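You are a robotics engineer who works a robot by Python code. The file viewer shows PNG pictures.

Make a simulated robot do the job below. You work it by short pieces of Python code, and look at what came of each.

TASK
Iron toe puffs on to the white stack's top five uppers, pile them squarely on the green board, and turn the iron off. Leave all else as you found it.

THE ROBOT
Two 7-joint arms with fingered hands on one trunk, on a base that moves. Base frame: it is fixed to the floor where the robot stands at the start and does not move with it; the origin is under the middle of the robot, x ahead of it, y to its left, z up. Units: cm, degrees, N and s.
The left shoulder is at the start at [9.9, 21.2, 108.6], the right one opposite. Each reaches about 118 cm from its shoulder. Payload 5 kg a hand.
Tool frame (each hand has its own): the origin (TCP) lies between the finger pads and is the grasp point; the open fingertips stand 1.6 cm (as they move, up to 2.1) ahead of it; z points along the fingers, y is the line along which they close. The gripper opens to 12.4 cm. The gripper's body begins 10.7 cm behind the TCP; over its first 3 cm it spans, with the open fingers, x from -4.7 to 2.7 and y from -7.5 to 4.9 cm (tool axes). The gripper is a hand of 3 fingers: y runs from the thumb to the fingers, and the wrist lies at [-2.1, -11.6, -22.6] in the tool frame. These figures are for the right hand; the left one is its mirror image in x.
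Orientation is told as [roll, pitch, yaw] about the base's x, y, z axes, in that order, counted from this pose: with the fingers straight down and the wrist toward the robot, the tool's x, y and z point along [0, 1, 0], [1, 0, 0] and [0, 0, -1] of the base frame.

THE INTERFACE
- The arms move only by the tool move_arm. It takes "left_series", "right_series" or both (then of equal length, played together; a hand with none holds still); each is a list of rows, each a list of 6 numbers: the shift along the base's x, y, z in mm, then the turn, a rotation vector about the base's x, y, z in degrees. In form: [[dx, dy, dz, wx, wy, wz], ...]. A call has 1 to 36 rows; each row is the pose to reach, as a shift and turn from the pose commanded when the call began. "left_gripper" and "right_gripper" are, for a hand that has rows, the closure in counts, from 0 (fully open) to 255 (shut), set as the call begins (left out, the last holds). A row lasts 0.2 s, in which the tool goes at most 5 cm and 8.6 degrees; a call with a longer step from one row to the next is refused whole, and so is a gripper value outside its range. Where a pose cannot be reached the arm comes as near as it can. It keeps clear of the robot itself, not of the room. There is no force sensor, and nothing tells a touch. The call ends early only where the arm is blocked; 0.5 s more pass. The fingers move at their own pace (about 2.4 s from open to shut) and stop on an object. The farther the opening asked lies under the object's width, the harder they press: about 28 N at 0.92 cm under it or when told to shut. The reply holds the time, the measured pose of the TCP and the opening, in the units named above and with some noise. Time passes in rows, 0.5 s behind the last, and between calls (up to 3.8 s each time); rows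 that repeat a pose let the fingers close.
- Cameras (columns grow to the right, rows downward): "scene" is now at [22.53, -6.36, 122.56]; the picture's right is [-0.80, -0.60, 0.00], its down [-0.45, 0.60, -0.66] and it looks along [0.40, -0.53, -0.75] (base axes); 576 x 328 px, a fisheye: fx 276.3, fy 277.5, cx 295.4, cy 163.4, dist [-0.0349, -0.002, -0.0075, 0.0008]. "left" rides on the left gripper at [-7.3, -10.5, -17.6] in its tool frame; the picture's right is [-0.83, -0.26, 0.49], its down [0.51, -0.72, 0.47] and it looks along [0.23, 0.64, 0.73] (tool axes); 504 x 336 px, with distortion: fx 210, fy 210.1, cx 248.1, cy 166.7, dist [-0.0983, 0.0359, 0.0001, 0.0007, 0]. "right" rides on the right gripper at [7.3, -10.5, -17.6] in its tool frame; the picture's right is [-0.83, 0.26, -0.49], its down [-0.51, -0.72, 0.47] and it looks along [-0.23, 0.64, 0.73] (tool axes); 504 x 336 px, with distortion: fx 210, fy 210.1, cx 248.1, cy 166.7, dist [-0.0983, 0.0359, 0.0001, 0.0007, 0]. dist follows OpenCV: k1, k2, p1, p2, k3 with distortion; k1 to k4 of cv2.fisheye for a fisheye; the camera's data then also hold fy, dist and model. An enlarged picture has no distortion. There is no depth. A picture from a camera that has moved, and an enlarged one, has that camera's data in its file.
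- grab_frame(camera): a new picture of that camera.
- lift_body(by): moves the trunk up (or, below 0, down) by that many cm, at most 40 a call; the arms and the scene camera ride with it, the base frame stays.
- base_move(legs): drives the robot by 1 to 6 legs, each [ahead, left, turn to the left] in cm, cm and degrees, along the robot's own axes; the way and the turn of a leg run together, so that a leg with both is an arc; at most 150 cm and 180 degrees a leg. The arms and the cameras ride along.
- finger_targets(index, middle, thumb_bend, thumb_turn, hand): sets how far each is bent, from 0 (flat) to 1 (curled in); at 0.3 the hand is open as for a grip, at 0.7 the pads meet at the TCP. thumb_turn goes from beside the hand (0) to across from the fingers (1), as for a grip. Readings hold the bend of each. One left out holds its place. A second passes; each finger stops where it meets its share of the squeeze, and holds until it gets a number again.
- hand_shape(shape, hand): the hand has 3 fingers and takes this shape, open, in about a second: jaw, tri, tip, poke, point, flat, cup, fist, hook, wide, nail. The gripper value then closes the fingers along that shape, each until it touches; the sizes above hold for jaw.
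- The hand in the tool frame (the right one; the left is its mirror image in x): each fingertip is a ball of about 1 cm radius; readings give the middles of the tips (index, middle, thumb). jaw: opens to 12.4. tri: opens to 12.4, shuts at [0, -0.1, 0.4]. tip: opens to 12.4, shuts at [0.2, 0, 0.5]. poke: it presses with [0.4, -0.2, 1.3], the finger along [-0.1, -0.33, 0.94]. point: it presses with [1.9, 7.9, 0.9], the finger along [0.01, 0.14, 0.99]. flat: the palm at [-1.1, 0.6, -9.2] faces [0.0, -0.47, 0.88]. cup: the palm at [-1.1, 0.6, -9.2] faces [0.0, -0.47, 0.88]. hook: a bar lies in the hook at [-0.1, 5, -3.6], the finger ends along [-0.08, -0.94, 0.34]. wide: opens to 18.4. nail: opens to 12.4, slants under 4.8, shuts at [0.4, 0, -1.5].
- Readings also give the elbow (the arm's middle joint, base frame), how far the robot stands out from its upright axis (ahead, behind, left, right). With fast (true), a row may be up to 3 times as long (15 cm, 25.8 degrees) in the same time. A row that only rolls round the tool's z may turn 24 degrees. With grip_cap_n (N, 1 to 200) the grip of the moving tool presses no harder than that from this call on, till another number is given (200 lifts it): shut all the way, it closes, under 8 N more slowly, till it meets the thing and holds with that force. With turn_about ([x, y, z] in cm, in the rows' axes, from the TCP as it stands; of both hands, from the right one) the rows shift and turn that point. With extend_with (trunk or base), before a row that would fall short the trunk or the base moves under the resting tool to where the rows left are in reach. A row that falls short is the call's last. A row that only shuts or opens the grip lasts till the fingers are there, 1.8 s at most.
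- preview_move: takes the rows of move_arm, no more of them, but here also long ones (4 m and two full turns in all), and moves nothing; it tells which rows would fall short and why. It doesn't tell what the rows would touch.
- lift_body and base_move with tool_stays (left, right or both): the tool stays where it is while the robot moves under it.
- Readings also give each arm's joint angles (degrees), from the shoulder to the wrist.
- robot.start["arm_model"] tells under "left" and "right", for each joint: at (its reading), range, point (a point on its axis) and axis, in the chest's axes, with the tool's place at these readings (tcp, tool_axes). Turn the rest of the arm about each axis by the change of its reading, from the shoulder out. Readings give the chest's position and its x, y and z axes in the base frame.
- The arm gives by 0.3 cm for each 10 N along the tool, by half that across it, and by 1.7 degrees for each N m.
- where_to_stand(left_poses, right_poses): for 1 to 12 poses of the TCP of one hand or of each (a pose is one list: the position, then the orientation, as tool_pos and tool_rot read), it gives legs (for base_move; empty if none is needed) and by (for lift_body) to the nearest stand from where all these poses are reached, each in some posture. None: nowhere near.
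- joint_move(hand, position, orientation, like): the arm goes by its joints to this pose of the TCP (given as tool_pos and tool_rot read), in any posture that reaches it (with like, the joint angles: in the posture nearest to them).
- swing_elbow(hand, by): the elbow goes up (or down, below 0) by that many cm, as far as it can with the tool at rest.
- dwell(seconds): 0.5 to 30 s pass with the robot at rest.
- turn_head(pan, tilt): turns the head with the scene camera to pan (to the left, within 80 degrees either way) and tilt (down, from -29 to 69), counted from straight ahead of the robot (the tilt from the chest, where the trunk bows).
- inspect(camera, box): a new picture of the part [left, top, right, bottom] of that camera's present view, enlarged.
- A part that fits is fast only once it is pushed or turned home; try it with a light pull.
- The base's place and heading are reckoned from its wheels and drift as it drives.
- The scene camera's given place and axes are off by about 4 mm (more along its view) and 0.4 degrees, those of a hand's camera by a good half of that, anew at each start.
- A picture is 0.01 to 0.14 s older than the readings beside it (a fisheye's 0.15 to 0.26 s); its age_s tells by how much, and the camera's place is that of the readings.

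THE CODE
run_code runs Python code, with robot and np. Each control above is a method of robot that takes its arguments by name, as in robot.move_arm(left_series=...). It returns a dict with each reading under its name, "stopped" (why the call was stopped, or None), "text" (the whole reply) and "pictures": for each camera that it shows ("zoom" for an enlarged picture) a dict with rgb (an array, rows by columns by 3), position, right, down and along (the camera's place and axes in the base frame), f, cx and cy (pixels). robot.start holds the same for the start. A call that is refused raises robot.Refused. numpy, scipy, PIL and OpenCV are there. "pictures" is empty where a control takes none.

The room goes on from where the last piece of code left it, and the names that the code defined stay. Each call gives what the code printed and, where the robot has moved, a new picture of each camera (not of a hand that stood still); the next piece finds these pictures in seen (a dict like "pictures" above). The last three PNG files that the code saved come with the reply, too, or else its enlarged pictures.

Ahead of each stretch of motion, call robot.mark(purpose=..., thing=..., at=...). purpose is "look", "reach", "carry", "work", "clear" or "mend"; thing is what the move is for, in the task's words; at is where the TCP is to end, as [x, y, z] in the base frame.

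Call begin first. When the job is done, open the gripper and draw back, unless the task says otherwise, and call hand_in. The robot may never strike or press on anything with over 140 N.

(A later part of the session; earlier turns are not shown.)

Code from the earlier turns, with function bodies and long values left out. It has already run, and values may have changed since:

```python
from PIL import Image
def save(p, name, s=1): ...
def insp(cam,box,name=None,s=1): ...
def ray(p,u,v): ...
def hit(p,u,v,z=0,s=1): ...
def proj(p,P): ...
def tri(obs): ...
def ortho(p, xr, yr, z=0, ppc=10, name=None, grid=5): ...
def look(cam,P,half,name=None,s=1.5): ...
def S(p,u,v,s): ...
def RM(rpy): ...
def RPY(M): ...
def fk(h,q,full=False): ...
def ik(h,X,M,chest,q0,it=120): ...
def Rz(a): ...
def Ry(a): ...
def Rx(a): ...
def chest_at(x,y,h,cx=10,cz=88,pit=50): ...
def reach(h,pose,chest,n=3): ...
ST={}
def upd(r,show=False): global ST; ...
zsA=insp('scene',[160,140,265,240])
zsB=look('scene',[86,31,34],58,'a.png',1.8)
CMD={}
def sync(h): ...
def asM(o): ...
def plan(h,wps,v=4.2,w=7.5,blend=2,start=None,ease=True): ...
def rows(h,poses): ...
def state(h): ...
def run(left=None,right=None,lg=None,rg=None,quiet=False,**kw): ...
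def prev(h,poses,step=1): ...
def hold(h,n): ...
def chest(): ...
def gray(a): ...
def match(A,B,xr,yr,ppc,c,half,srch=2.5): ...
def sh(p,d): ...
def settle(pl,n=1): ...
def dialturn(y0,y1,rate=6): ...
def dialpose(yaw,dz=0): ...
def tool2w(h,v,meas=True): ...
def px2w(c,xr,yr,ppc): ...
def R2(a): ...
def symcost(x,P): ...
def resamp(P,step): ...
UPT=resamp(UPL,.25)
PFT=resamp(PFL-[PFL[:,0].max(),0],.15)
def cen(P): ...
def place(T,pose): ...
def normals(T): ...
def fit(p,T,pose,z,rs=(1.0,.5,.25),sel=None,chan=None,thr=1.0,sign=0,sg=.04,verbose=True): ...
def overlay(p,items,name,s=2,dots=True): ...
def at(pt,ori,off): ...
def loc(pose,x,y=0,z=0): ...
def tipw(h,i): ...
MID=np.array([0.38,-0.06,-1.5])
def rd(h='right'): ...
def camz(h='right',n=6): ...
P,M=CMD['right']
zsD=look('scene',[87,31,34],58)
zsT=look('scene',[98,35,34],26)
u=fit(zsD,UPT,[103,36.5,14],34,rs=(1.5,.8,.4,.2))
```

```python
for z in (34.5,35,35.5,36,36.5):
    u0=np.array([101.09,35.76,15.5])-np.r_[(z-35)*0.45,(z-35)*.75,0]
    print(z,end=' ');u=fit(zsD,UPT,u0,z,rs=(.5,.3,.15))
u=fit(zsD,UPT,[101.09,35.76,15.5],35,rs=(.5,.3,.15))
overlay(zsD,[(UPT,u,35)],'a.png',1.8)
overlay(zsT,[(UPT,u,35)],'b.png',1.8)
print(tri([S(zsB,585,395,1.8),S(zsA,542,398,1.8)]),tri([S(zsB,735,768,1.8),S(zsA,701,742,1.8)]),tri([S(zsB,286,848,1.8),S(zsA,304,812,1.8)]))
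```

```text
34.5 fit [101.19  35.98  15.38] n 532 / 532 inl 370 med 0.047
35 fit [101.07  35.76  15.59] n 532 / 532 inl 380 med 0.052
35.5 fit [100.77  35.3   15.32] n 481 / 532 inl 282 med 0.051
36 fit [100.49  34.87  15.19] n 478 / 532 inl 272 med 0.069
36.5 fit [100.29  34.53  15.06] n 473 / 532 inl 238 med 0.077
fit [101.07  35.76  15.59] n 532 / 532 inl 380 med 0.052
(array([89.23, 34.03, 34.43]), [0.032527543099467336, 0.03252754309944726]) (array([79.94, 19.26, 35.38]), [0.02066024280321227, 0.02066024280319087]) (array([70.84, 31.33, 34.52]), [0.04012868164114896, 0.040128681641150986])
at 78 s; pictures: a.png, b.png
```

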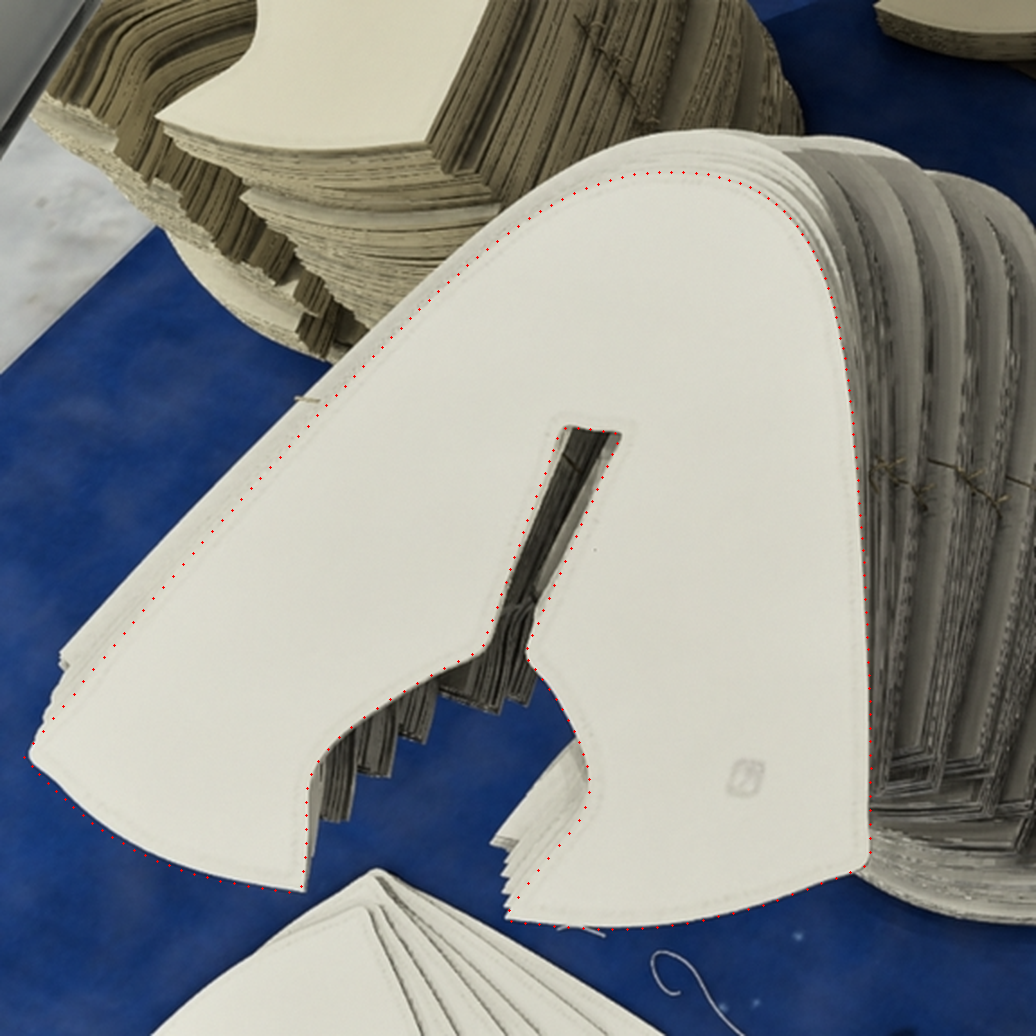

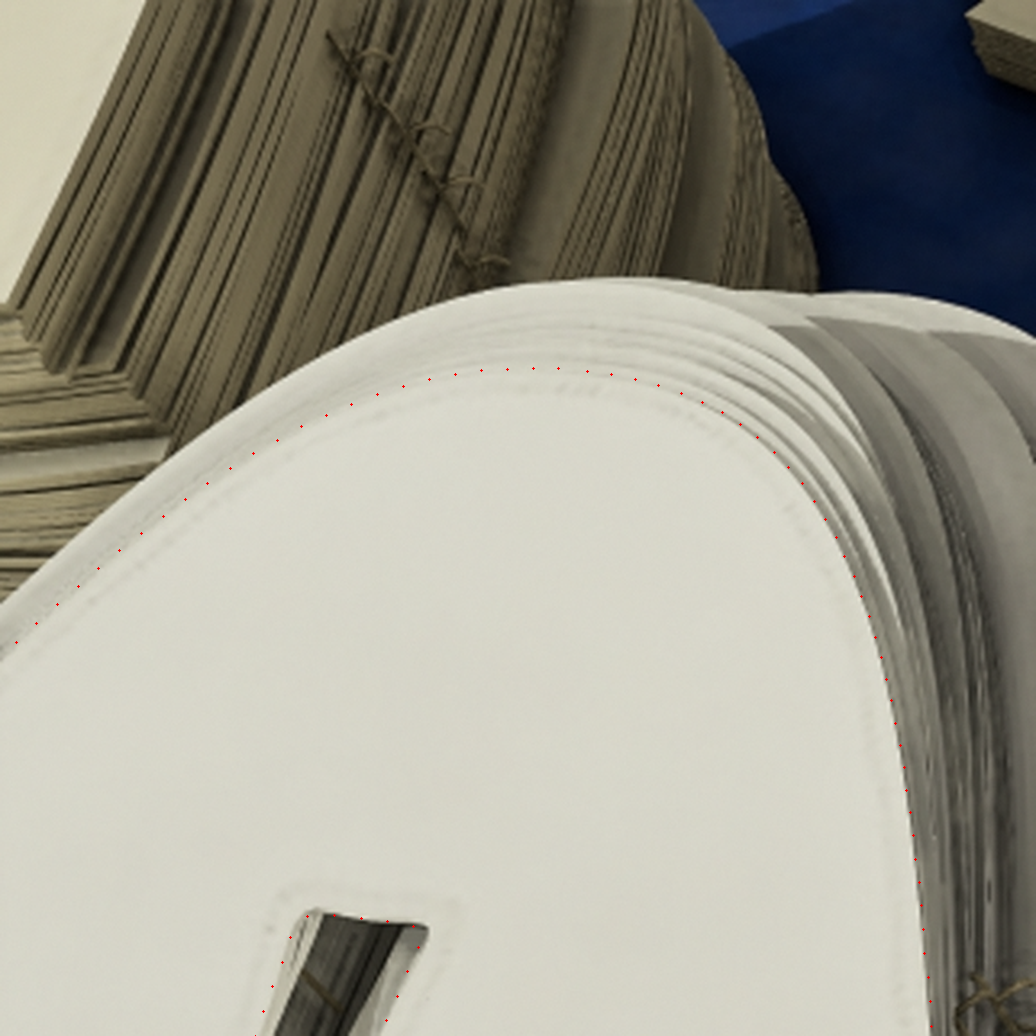

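```python
U=np.array([101.15,35.9,15.5]);ZU=34.7
sync('left')
plR=plan('right',[([58,-74,20],[0,-2.4,24]),([88,-35,38],[0,-2.4,20]),at(loc(U,-3.5,-1,44),[0,-2.4,15.5],MID)],v=4.4,blend=3)
plL=plan('left',[([98,32,68],[0,0,25]),([68,58,50],[0,0,20])],v=4.0,blend=3)
print(len(plR),len(plL))
prev('right',plR);prev('left',plL)
q=ST['right_joint angles']
for P,M in plR[::4]+plR[-1:]:
    q,e,el=ik('right',P,M,chest(),q);print(P,RPY(M),q.round(0),round(e,2),el)
```

```text
35 25
right hand would fall short: row 14, 15, 16, 17, 18, 19, 20, 21, 22, 23, 24, 25, 26, 27, 28, 29, 30, 31, 32, 33, 34, 35 (row 14: joint 4 at its end (1 is at the shoulder); short by 1.8 cm and 0.0 degrees; the last pose is in reach with the trunk moved by 5.0 cm; with extend_with the robot looks for a place from which the rows are in reach)
right fingertips at the last pose, as now bent (base frame): [[98.6, 34.4, 44.0], [98.0, 32.3, 49.5], [96.8, 33.5, 44.1]]
every row is in reach
left fingertips at the last pose, as now bent (base frame): [[75.0, 59.6, 49.6], [74.1, 61.9, 49.5], [61.2, 55.5, 49.8]]
[ 52.5  -80.87   8.46] [ 0.   -2.4  24.94] [-29.  39.  -6.  70.  28.  45.  11.] 0.02 [ 44.68 -78.13  73.59]
[ 58.13 -73.79  18.88] [ 0.   -2.4  24.01] [-47.  38.   8.  98.  35.  31.   3.] 0.0 [ 43.04 -79.19  84.97]
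[ 67.57 -61.56  25.74] [-0.   -2.4  22.72] [-48.  29.  19. 123.  40.   7.  -6.] 0.0 [ 36.85 -75.19  86.73]
[ 77.43 -48.75  31.66] [-0.   -2.4  21.41] [-33.  13.  24. 141.  34. -26.  -7.] 0.0 [ 29.09 -65.58  74.99]
[ 86.74 -35.63  37.21] [ 0.   -2.4  20.11] [ -9.   9.  17. 143.  23. -49.  -1.] 6.59 [ 35.37 -59.48  56.95]
[ 90.35 -19.26  39.03] [ 0.   -2.4  18.97] [ 13. -10.  -8. 143. -15. -72.   0.] 5.38 [ 41.25 -37.75  45.21]
[92.89 -2.28 40.15] [ 0.   -2.4  17.86] [ 25. -17. -26. 137. -34. -81.   9.] 0.01 [ 47.25 -28.44  42.99]
[95.43 14.71 41.26] [-0.   -2.4  16.74] [ 45. -17. -38. 116. -39. -91.  28.] 0.01 [ 61.27 -21.74  41.1 ]
[97.82 30.72 42.31] [ 0.   -2.4  15.69] [ 69. -18. -49.  92. -27. -97.  50.] 0.0 [ 77.07 -13.86  45.82]
[98.26 33.67 42.5 ] [ 0.  -2.4 15.5] [ 71. -20. -49.  87. -27. -95.  52.] 0.0 [ 77.41 -11.47  47.38]
at 78 s; pictures: scene
```

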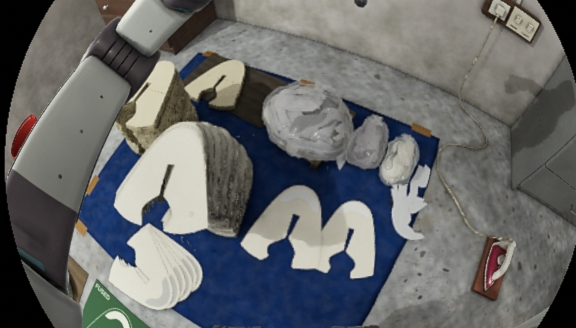

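```python
def sim(h,pl,step=4):
    q=ST[h+'_joint angles']
    for i,(P,M) in enumerate(pl):
        q,e,el=ik(h,P,M,chest(),q)
        if i%step==0 or i==len(pl)-1: print(i,P,RPY(M),q.round(0),round(e,2),el)
plR=plan('right',[([60,-76,15],[0,-2.4,22]),([92,-56,24],[0,-2.4,12]),([108,-22,36],[0,-2.4,15]),([104,14,43],[0,-2.4,22]),at(loc(U,-3.5,-1,44),[0,-2.4,15.5],MID)],v=4.6,blend=3)
print(len(plR));prev('right',plR);sim('right',plR)
```

```text
36
right hand would fall short: row 34, 35, 36 (row 34: the arm would meet the other arm; short by 2.4 cm and 1.0 degrees; the last pose is in reach with the trunk moved by 5.0 cm; with extend_with the robot looks for a place from which the rows are in reach)
right fingertips at the last pose, as now bent (base frame): [[98.6, 34.4, 44.0], [98.0, 32.3, 49.5], [96.8, 33.5, 44.1]]
0 [ 52.77 -80.88   8.31] [ 0.   -2.4  24.77] [-29.  39.  -6.  70.  29.  45.  11.] 0.02 [ 44.76 -78.13  73.46]
4 [ 63.06 -74.11  15.63] [ 0.   -2.4  21.07] [-41.  39.   9.  96.  37.  27.   5.] 0.0 [ 43.95 -79.38  81.2 ]
8 [ 77.75 -64.9   19.99] [-0.   -2.4  16.45] [-34.  31.  22. 115.  42.  -2.  -0.] 0.01 [ 39.51 -75.94  76.85]
12 [ 91.58 -54.87  24.32] [ 0.   -2.4  12.59] [-14.  21.  27. 126.  32. -34.   4.] 0.0 [ 39.26 -68.49  61.81]
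16 [ 99.54 -39.98  29.65] [ 0.   -2.4  13.41] [  6.  16.  17. 135.  16. -58.  11.] 0.0 [ 46.61 -60.95  49.5 ]
20 [106.42 -24.45  35.02] [-0.   -2.4  14.86] [ 28.  12.   1. 135.   2. -78.  15.] 0.0 [ 59.25 -50.33  40.71]
24 [106.37  -7.37  38.84] [ 0.   -2.4  17.84] [ 42.   1. -17. 130. -13. -88.  17.] 0.0 [ 65.59 -37.36  38.35]
28 [104.35  10.11  42.15] [ 0.   -2.4  21.01] [ 52. -11. -29. 118. -25. -91.  21.] 0.0 [ 69.01 -24.41  40.14]
32 [100.11  27.35  42.66] [-0.   -2.4  17.59] [ 62. -21. -40.  97. -34. -92.  38.] 0.0 [ 71.5  -13.95  44.64]
35 [98.26 33.67 42.5 ] [ 0.  -2.4 15.5] [ 71. -21. -48.  87. -28. -95.  51.] 0.0 [ 76.83 -11.31  47.32]
at 78 s; pictures: scene
```

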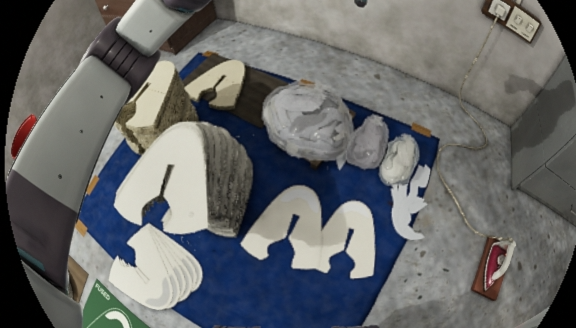

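```python
def prev2(L,R):
    n=max(len(L),len(R));L=L+[L[-1]]*(n-len(L));R=R+[R[-1]]*(n-len(R))
    while len(L)>36: L=L[::-1][::2][::-1];R=R[::-1][::2][::-1]
    r=robot.preview_move(left_series=rows('left',L),right_series=rows('right',R));print(r['text']);return 'fall short' not in r['text']
if prev2(plL,plR):
    robot.mark(purpose='carry',thing='toe puff',at=[98.5,35,34.5])
    run(left=plL,right=plR)
    za=look('scene',[97,33,40],36,'a.png',1.8)
    zb_=look('left',[97,33,40],40,'b.png',2)
    zc_=insp('right',[130,160,330,336],'c.png',2)
```

```text
every row is in reach
left fingertips at the last pose, as now bent (base frame): [[75.0, 59.6, 49.6], [74.1, 61.9, 49.5], [61.2, 55.5, 49.8]]
right fingertips at the last pose, as now bent (base frame): [[98.6, 34.4, 44.0], [98.0, 32.3, 49.5], [96.8, 33.5, 44.1]]
left t 85.7 pos [67.83, 58.0, 49.93] rot [0.2, -0.1, 20.2] | cmd [68. 58. 50.] [ 0.  0. 20.] | w 12.4 tips [[-0.86, 7.09, 0.39], [1.61, 7.23, 0.48], [0.08, -7.2, 0.23]] q [95.7, 111.7, -80.5, 114.1, 90.3, -20.5, 1.9] elb [22.64, 40.22, 95.93]
right t 85.7 pos [98.17, 33.64, 42.73] rot [-0.1, -2.6, 15.3] | cmd [98.26 33.67 42.5 ] [ 0.  -2.4 15.5] | w 0.0 tips [[0.61, 0.57, -1.33], [-1.27, -0.22, -6.88], [0.17, -1.35, -1.66]] q [92.1, -8.8, -70.4, 86.6, 1.0, -101.4, 76.4] elb [93.35, -14.49, 54.22]
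at 86 s; pictures: scene, right, left, a.png, b.png, c.png
```

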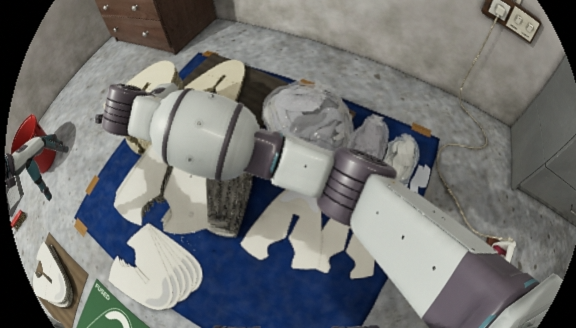

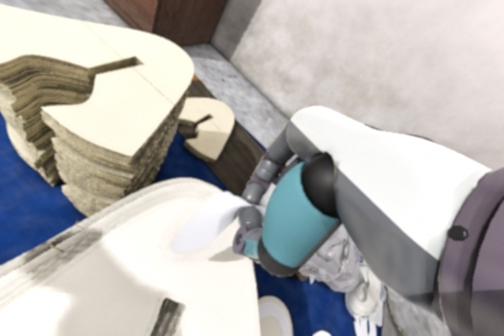

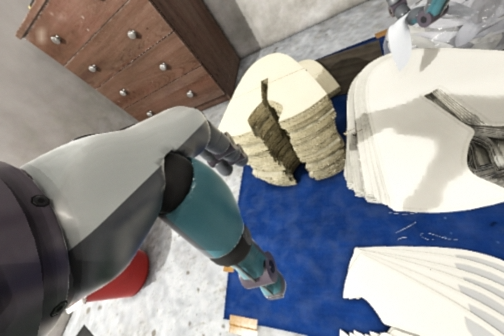

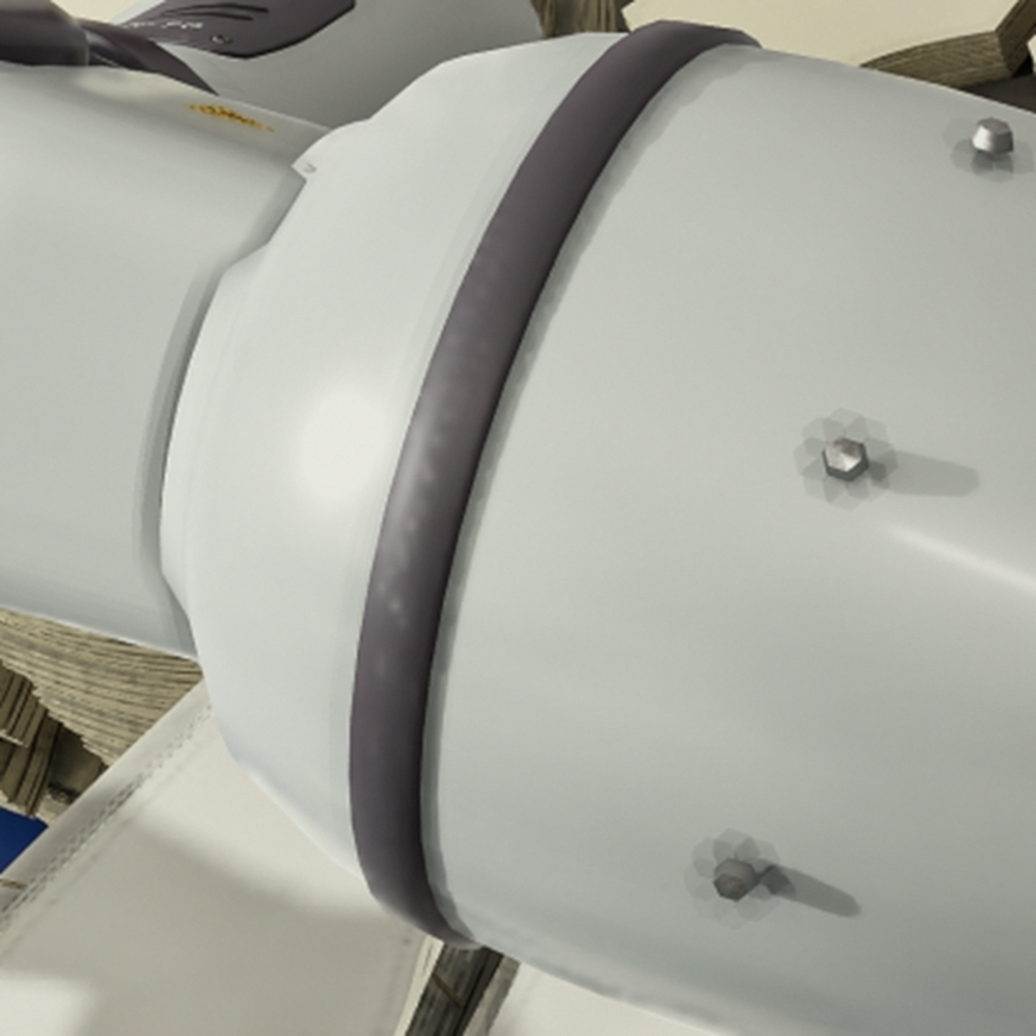

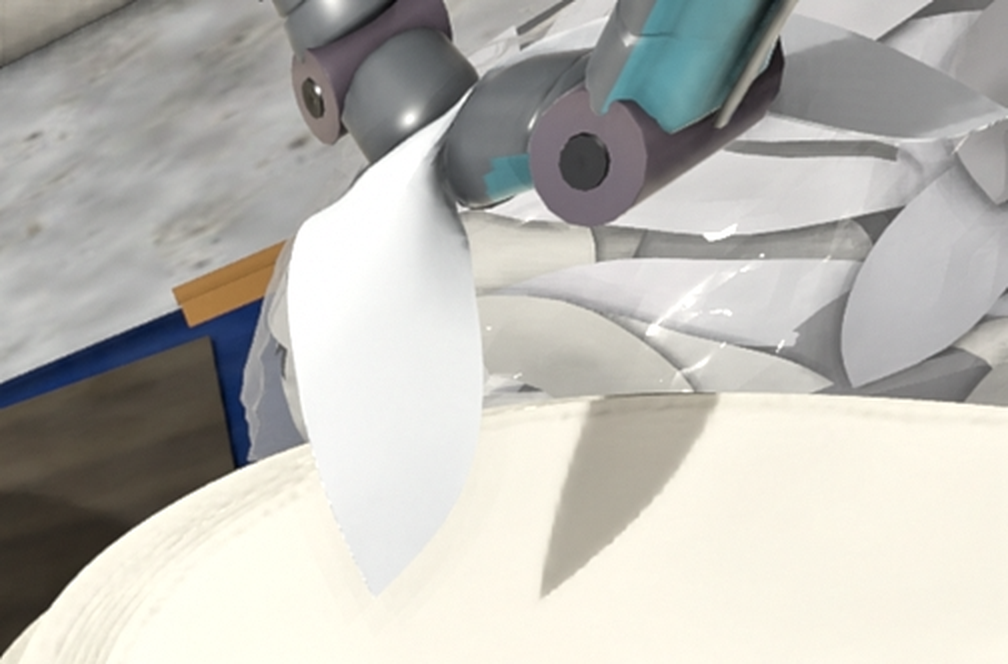

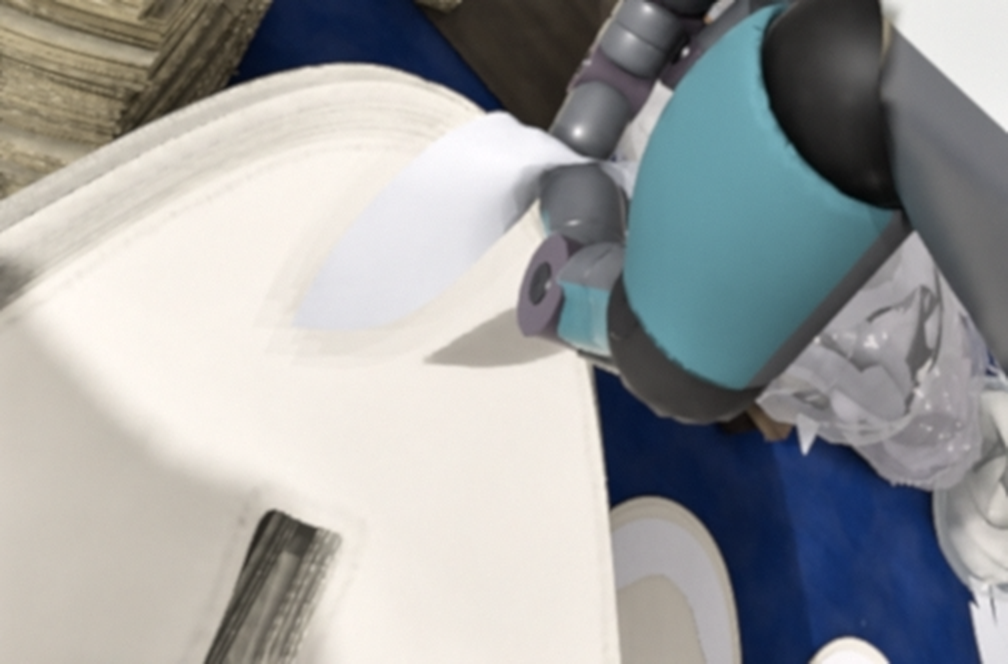

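```python
zL=insp('left',[340,0,504,220],'a.png',2)
zR=insp('right',[0,170,270,336],'b.png',2)
print('wing',tri([S(zb_,377,594,2),S(zc_,295,323,2)]))
for z in (34,34.5,35):
    print(z);uL=fit(zL,UPT,U,z,rs=(1,.5,.25,.15));uR=fit(zR,UPT,U,z,rs=(1,.5,.25,.15))
uL=fit(zL,UPT,U,34.5,rs=(1,.5,.25,.15));uR=fit(zR,UPT,U,34.5,rs=(1,.5,.25,.15))
overlay(zL,[(UPT,uL,34.5)],'a.png');overlay(zR,[(UPT,uR,34.5)],'b.png')
insp('left',[375,0,470,80],'c.png',2);
```

```text
wing (array([91.37, 37.05, 39.49]), [0.09125189566322624, 0.09125189566322287])
34
fit [102.36  35.72  14.59] n 317 / 532 inl 205 med 0.042
fit [101.95  36.16  14.32] n 186 / 532 inl 107 med 0.062
34.5
fit [101.39  36.07  15.38] n 349 / 532 inl 230 med 0.042
fit [101.54  36.24  14.8 ] n 188 / 532 inl 141 med 0.029
35
fit [100.96  36.09  15.  ] n 345 / 532 inl 278 med 0.046
fit [100.94  36.24  14.98] n 183 / 532 inl 150 med 0.022
fit [101.39  36.07  15.38] n 349 / 532 inl 230 med 0.042
fit [101.54  36.24  14.8 ] n 188 / 532 inl 141 med 0.029
at 86 s; pictures: a.png, b.png, c.png
```

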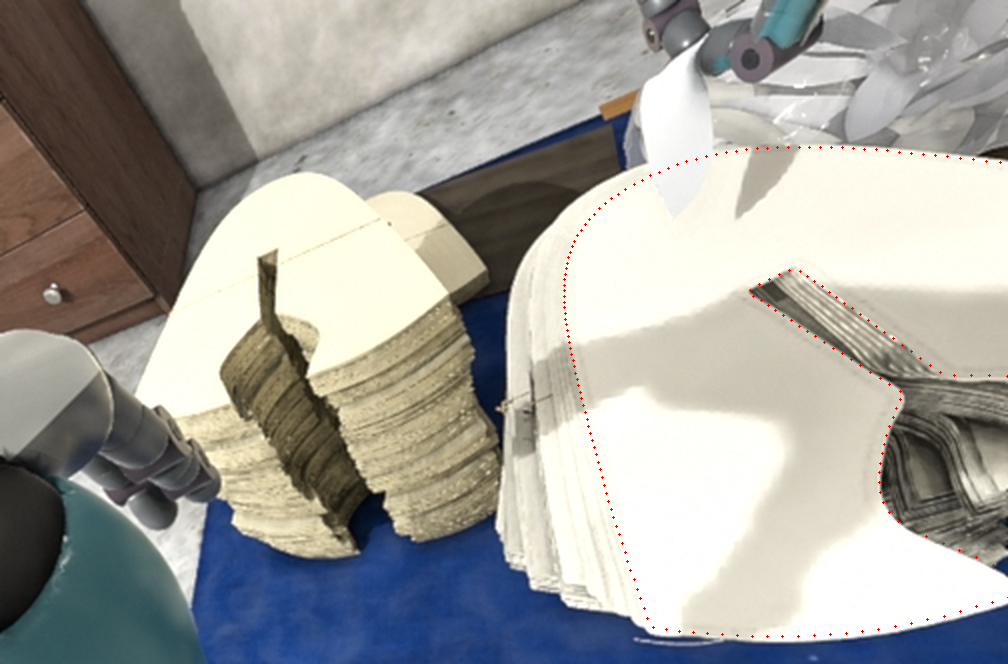

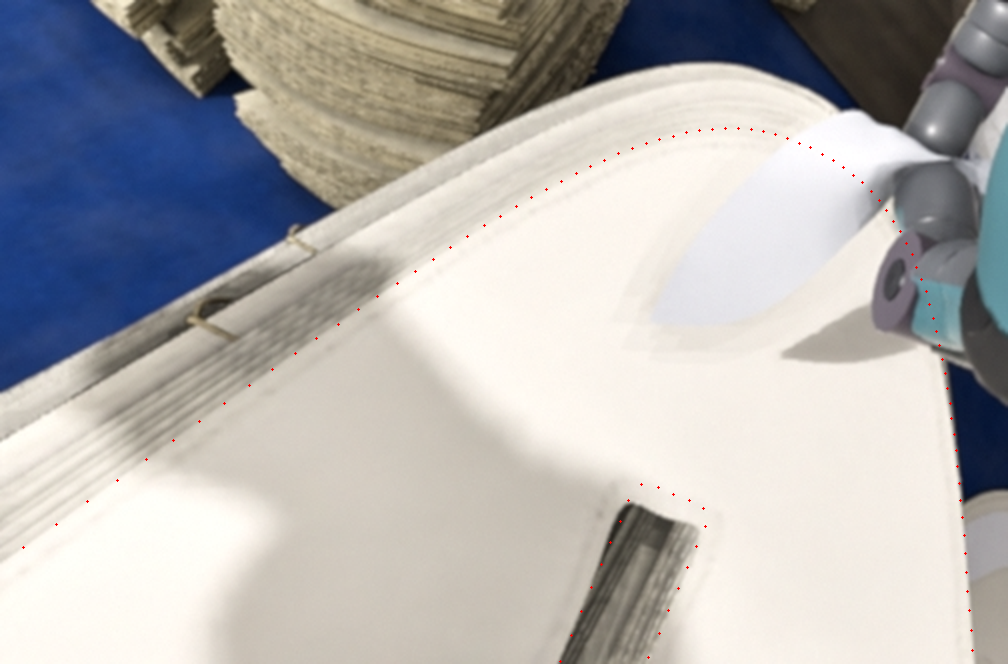

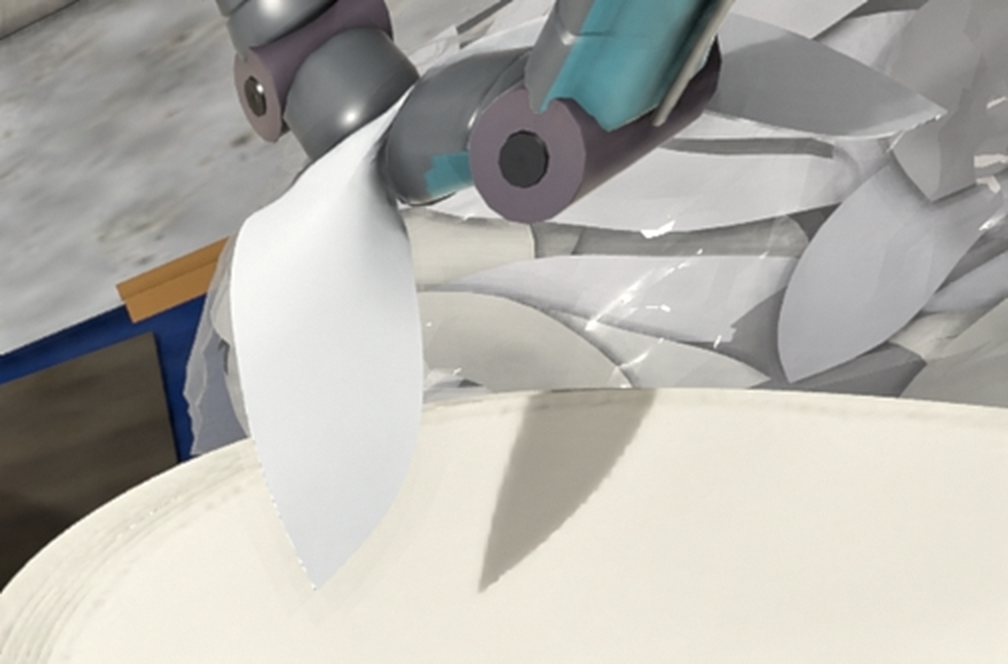

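```python
U=np.array([100.95,36.17,15.0]);ZU=35.0
oriU=[0,-2.4,14]
run(right=settle(plan('right',[at(loc(U,-3.2,0,40.5),oriU,MID),at(loc(U,-2.85,0,36.5),oriU,MID)+(1.0,)],v=1.8)))
zb_=look('left',[97,35,36],45,'a.png',2)
zc_=insp('right',[130,160,330,336],'b.png',2)
```

```text
right t 88.1 pos [98.46, 35.06, 35.28] rot [0.0, -2.5, 14.0] | cmd [98.41 35.09 35.  ] [ 0.  -2.4 14. ] | w 0.0 tips [[0.61, 0.57, -1.33], [-1.27, -0.22, -6.88], [0.17, -1.35, -1.66]] q [101.4, -7.9, -87.0, 78.1, 14.5, -92.4, 92.9] elb [97.46, -13.02, 59.19]
at 88 s; pictures: scene, right, a.png, b.png
```

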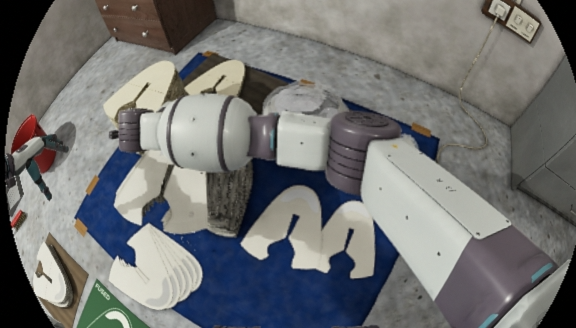

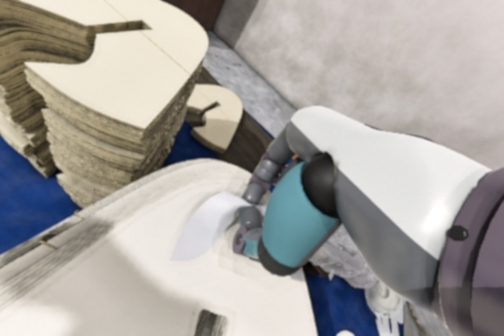

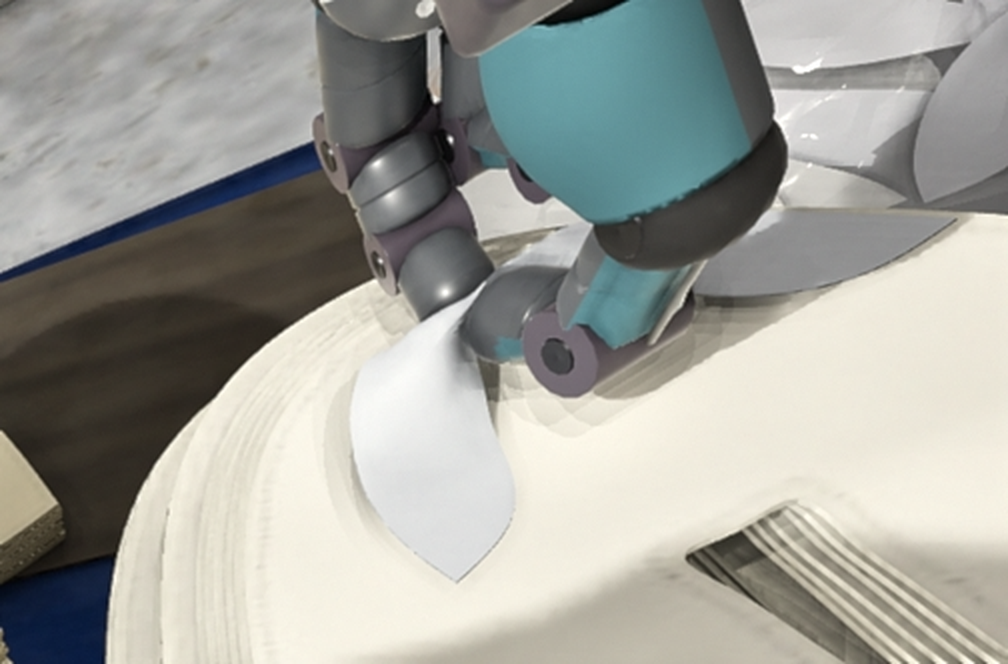

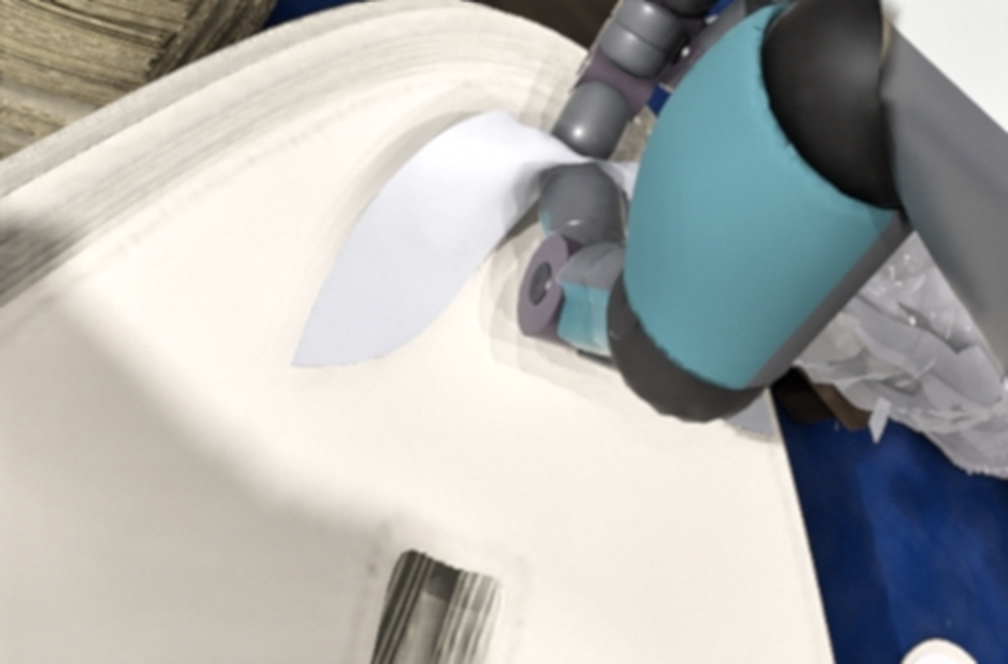

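```python
def inv(pose,P): return (np.atleast_2d(P)[:,:2]-np.array(pose[:2]))@R2(pose[2])
print(inv(U,hit(zc_,292,366,35.1,2)),inv(U,hit(zb_,457,582,35.1,2)),inv(U,hit(zb_,958,218,35.1,2)),inv(U,hit(zc_,773,436,35.1,2)))
```

```text
[[-9.85  4.82]] [[-10.03   4.69]] [[-7.13 -8.01]] [[-6.93 -7.95]]
at 88 s; pictures: none, as the robot has not moved
```

```python
oriU=[0,-2.4,-0.5]
run(right=settle(plan('right',[at(loc(U,-2.95,0.1,38.6),[0,-2.4,9],MID),at(loc(U,-3.1,0.2,38.6),oriU,MID),at(loc(U,-2.85,0.2,36.5),oriU,MID)],v=1.0,w=4)))
zb_=look('left',[97,35,36],45,'a.png',2)
zc_=insp('right',[130,160,330,336],'b.png',2)
```

```text
right t 90.1 pos [98.3, 35.29, 35.11] rot [0.2, -2.5, -0.5] | cmd [98.26 35.24 35.  ] [ 0.  -2.4 -0.5] | w 0.0 tips [[0.61, 0.57, -1.33], [-1.27, -0.22, -6.88], [0.17, -1.35, -1.66]] q [101.7, -12.3, -87.1, 72.2, 16.1, -99.8, 104.1] elb [95.68, -9.99, 59.98]
at 90 s; pictures: scene, right, a.png, b.png
```

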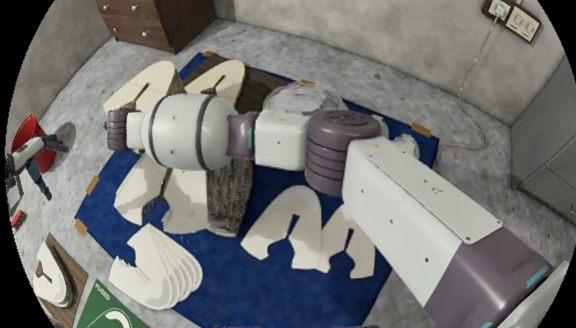

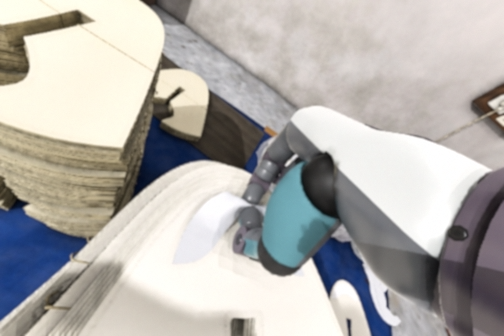

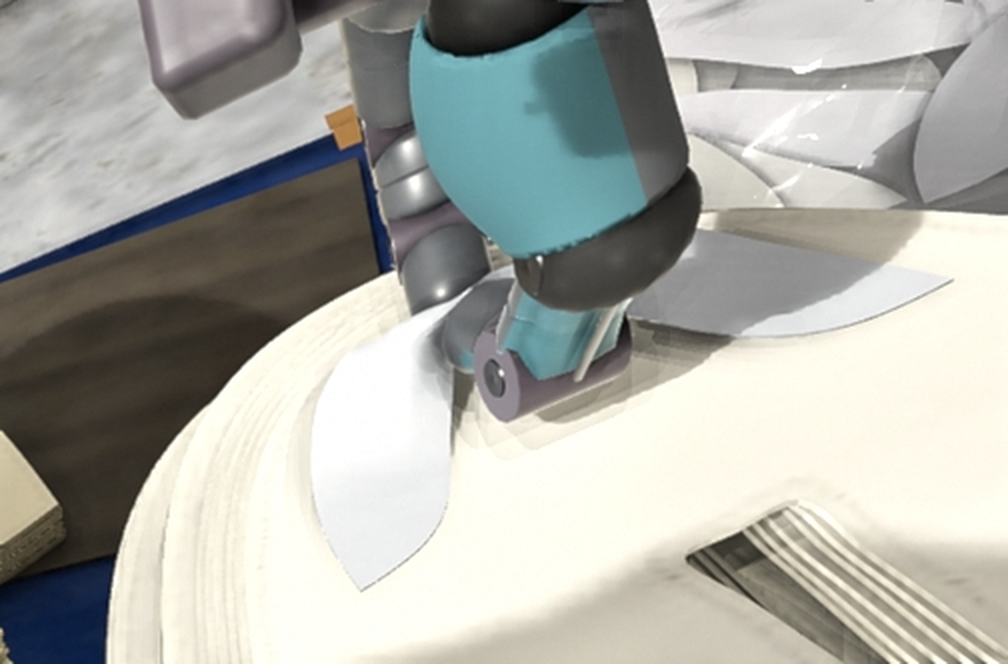

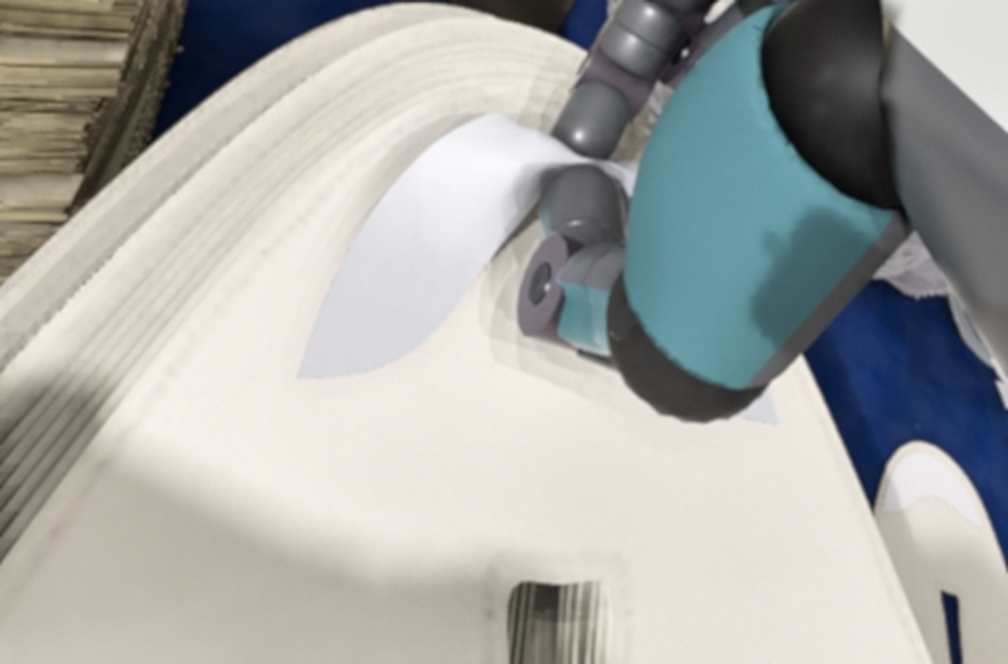

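```python
print(inv(U,hit(zc_,298,378,35.1,2)),inv(U,hit(zb_,362,589,35.1,2)),inv(U,hit(zb_,953,280,35.1,2)),inv(U,hit(zc_,777,424,35.1,2)))
robot.mark(purpose='clear',thing='toe puff',at=[98.3,35.2,42])
P,M=CMD['right']
run(right=[(P,M)]*3+[(P+[0,0,.15],M),(P+[0,0,.4],M)]+plan('right',[(P+[0,0,7],M)],v=2,start=(P+[0,0,.4],M)),rg=170)
zb_=look('left',[97,35,35],45)
zc_=look('right',loc(U,-5,0,35),85)
p0=np.r_[loc(U,-1.08)[:2],U[2]]
pL=fit(zb_,PFT,p0,35.1,rs=(1.5,.7,.3,.15),chan=[-2,0,2],thr=.5);pR=fit(zc_,PFT,p0,35.1,rs=(1.5,.7,.3,.15),chan=[-2,0,2],thr=.5)
print(inv(U,pL[None]),pL[2]-U[2],inv(U,pR[None]),pR[2]-U[2])
overlay(zb_,[(PFT,pL,35.1),(UPT,U,35)],'a.png');overlay(zc_,[(PFT,pR,35.1),(UPT,U,35)],'b.png')
```

```text
[[-8.62  6.45]] [[-8.81  6.24]] [[-8.72 -6.75]] [[-8.48 -6.72]]
right t 93.3 pos [98.25, 35.24, 42.06] rot [0.3, -2.5, -0.5] | cmd [98.26 35.24 42.  ] [ 0.  -2.4 -0.5] | w 4.08 tips [[0.43, 2.99, -1.43], [-1.35, -0.37, -5.71], [0.27, -3.06, -1.61]] q [108.0, -11.7, -86.9, 77.6, 22.5, -104.7, 105.3] elb [98.31, -9.2, 64.08]
fit [99.99 36.08 17.69] n 244 / 268 inl 107 med 0.094
fit [100.19  36.34  19.83] n 261 / 268 inl 129 med 0.088
[[-0.95  0.16]] 2.6934199371945127 [[-0.69  0.36]] 4.8335490539191746
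at 93 s; pictures: scene, right, a.png, b.png
```

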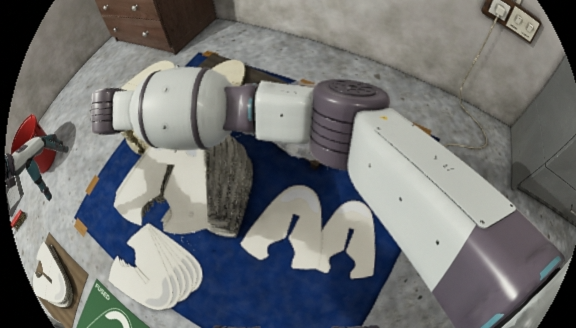

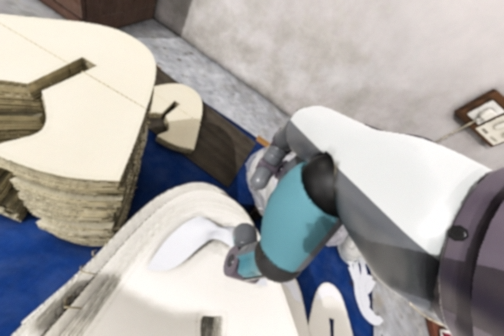

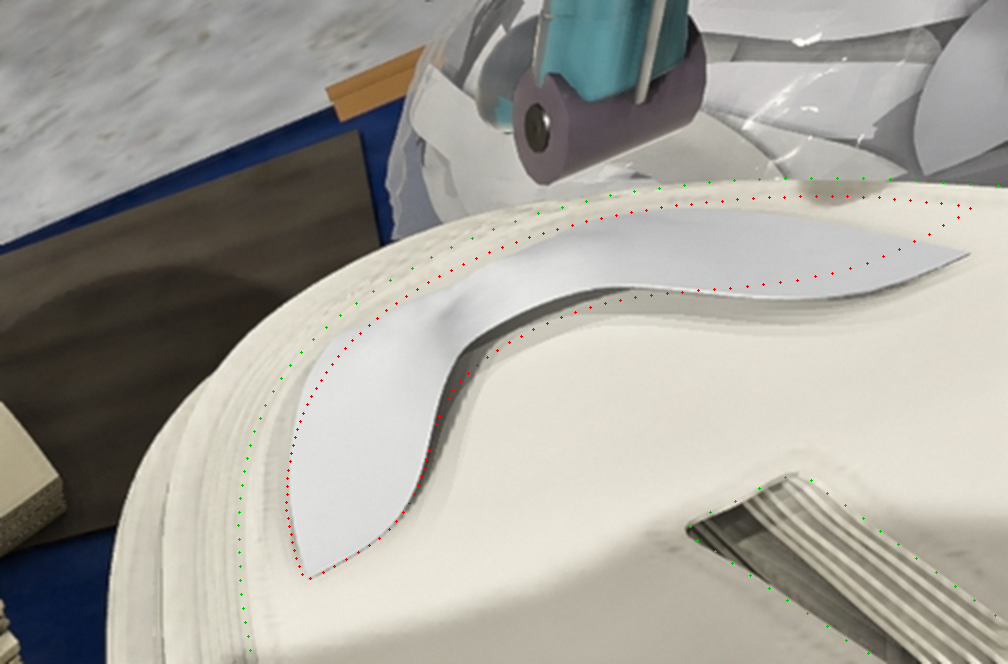

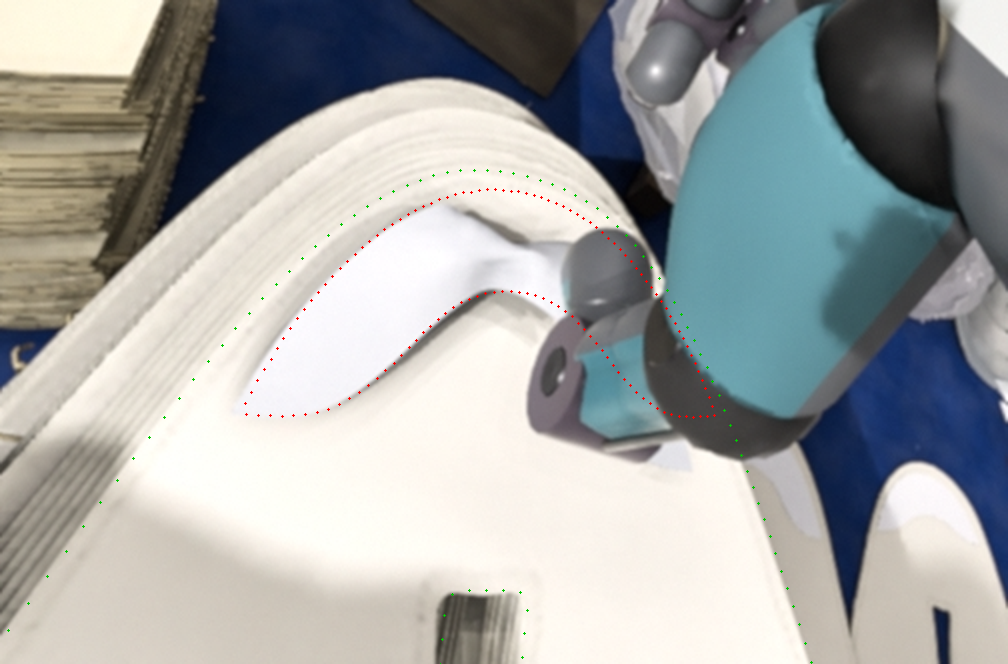

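```python
zb2=look('left',loc(U,-3,0,35.3),20,'a.png',2)
zc2=look('right',loc(U,-3,0.5,35.3),28,'b.png',2)
```

```text
at 93 s; pictures: a.png, b.png
```

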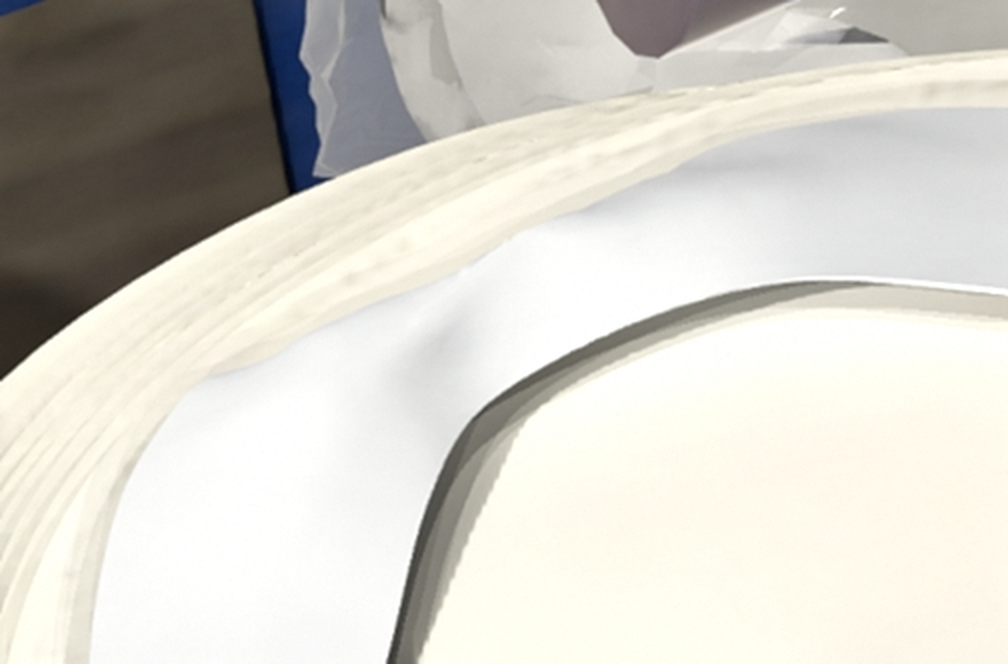

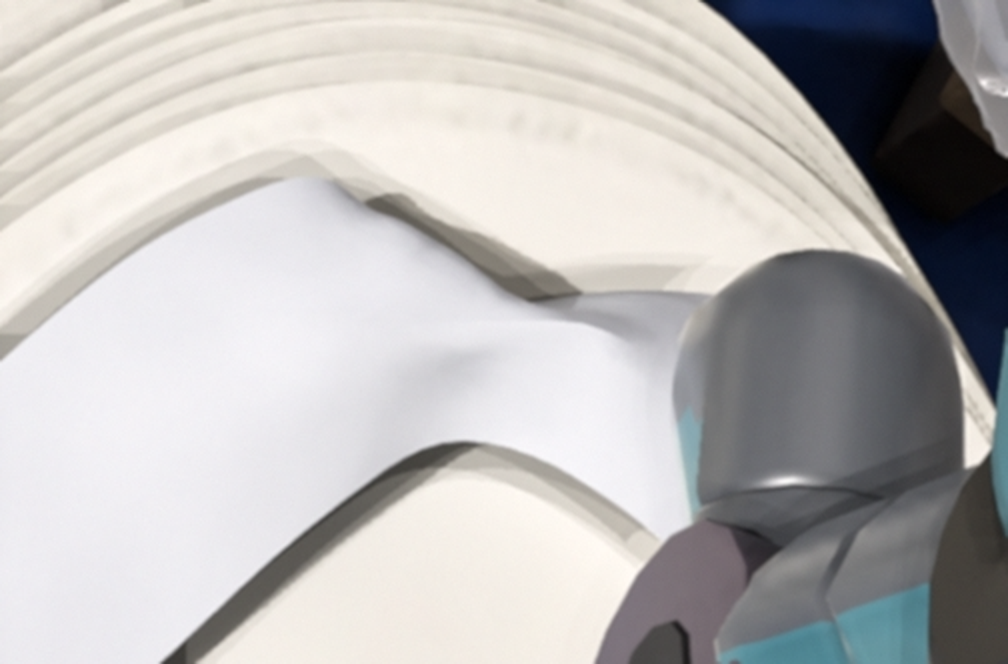

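```python
for a,b in [((530,232),(570,322)),((200,378),(310,178)),((478,415),(465,442))]:
    X,e=tri([S(zb2,*a,2),S(zc2,*b,2)]);print(inv(U,X),X[2]-35,np.round(e,2))
upd(robot.dwell(seconds=2))
zb3=look('left',loc(U,-3,0,35.3),20,'a.png',2)
zc3=look('right',loc(U,-3,0.5,35.3),28,'b.png',2)
def enh(p,name,s=2,lo=2,hi=99.8):
    g=p['rgb'].astype(np.float32);m=g.mean(-1);a,b=np.percentile(m[m>np.percentile(m,35)],[lo,hi])
    Image.fromarray(np.clip((g-a)/(b-a)*255,0,255).astype(np.uint8)).resize((int(g.shape[1]*s),int(g.shape[0]*s)),Image.LANCZOS).save(name)
enh(zb3,'c.png')
```

```text
[[-3.52  0.29]] 1.9569838852528108 [0.19 0.19]
[[-2.35  3.17]] 1.4185248837921023 [0.06 0.06]
[[-4.38  1.02]] 0.57428961953336 [0.07 0.07]
at 95 s; pictures: scene, a.png, b.png, c.png
```

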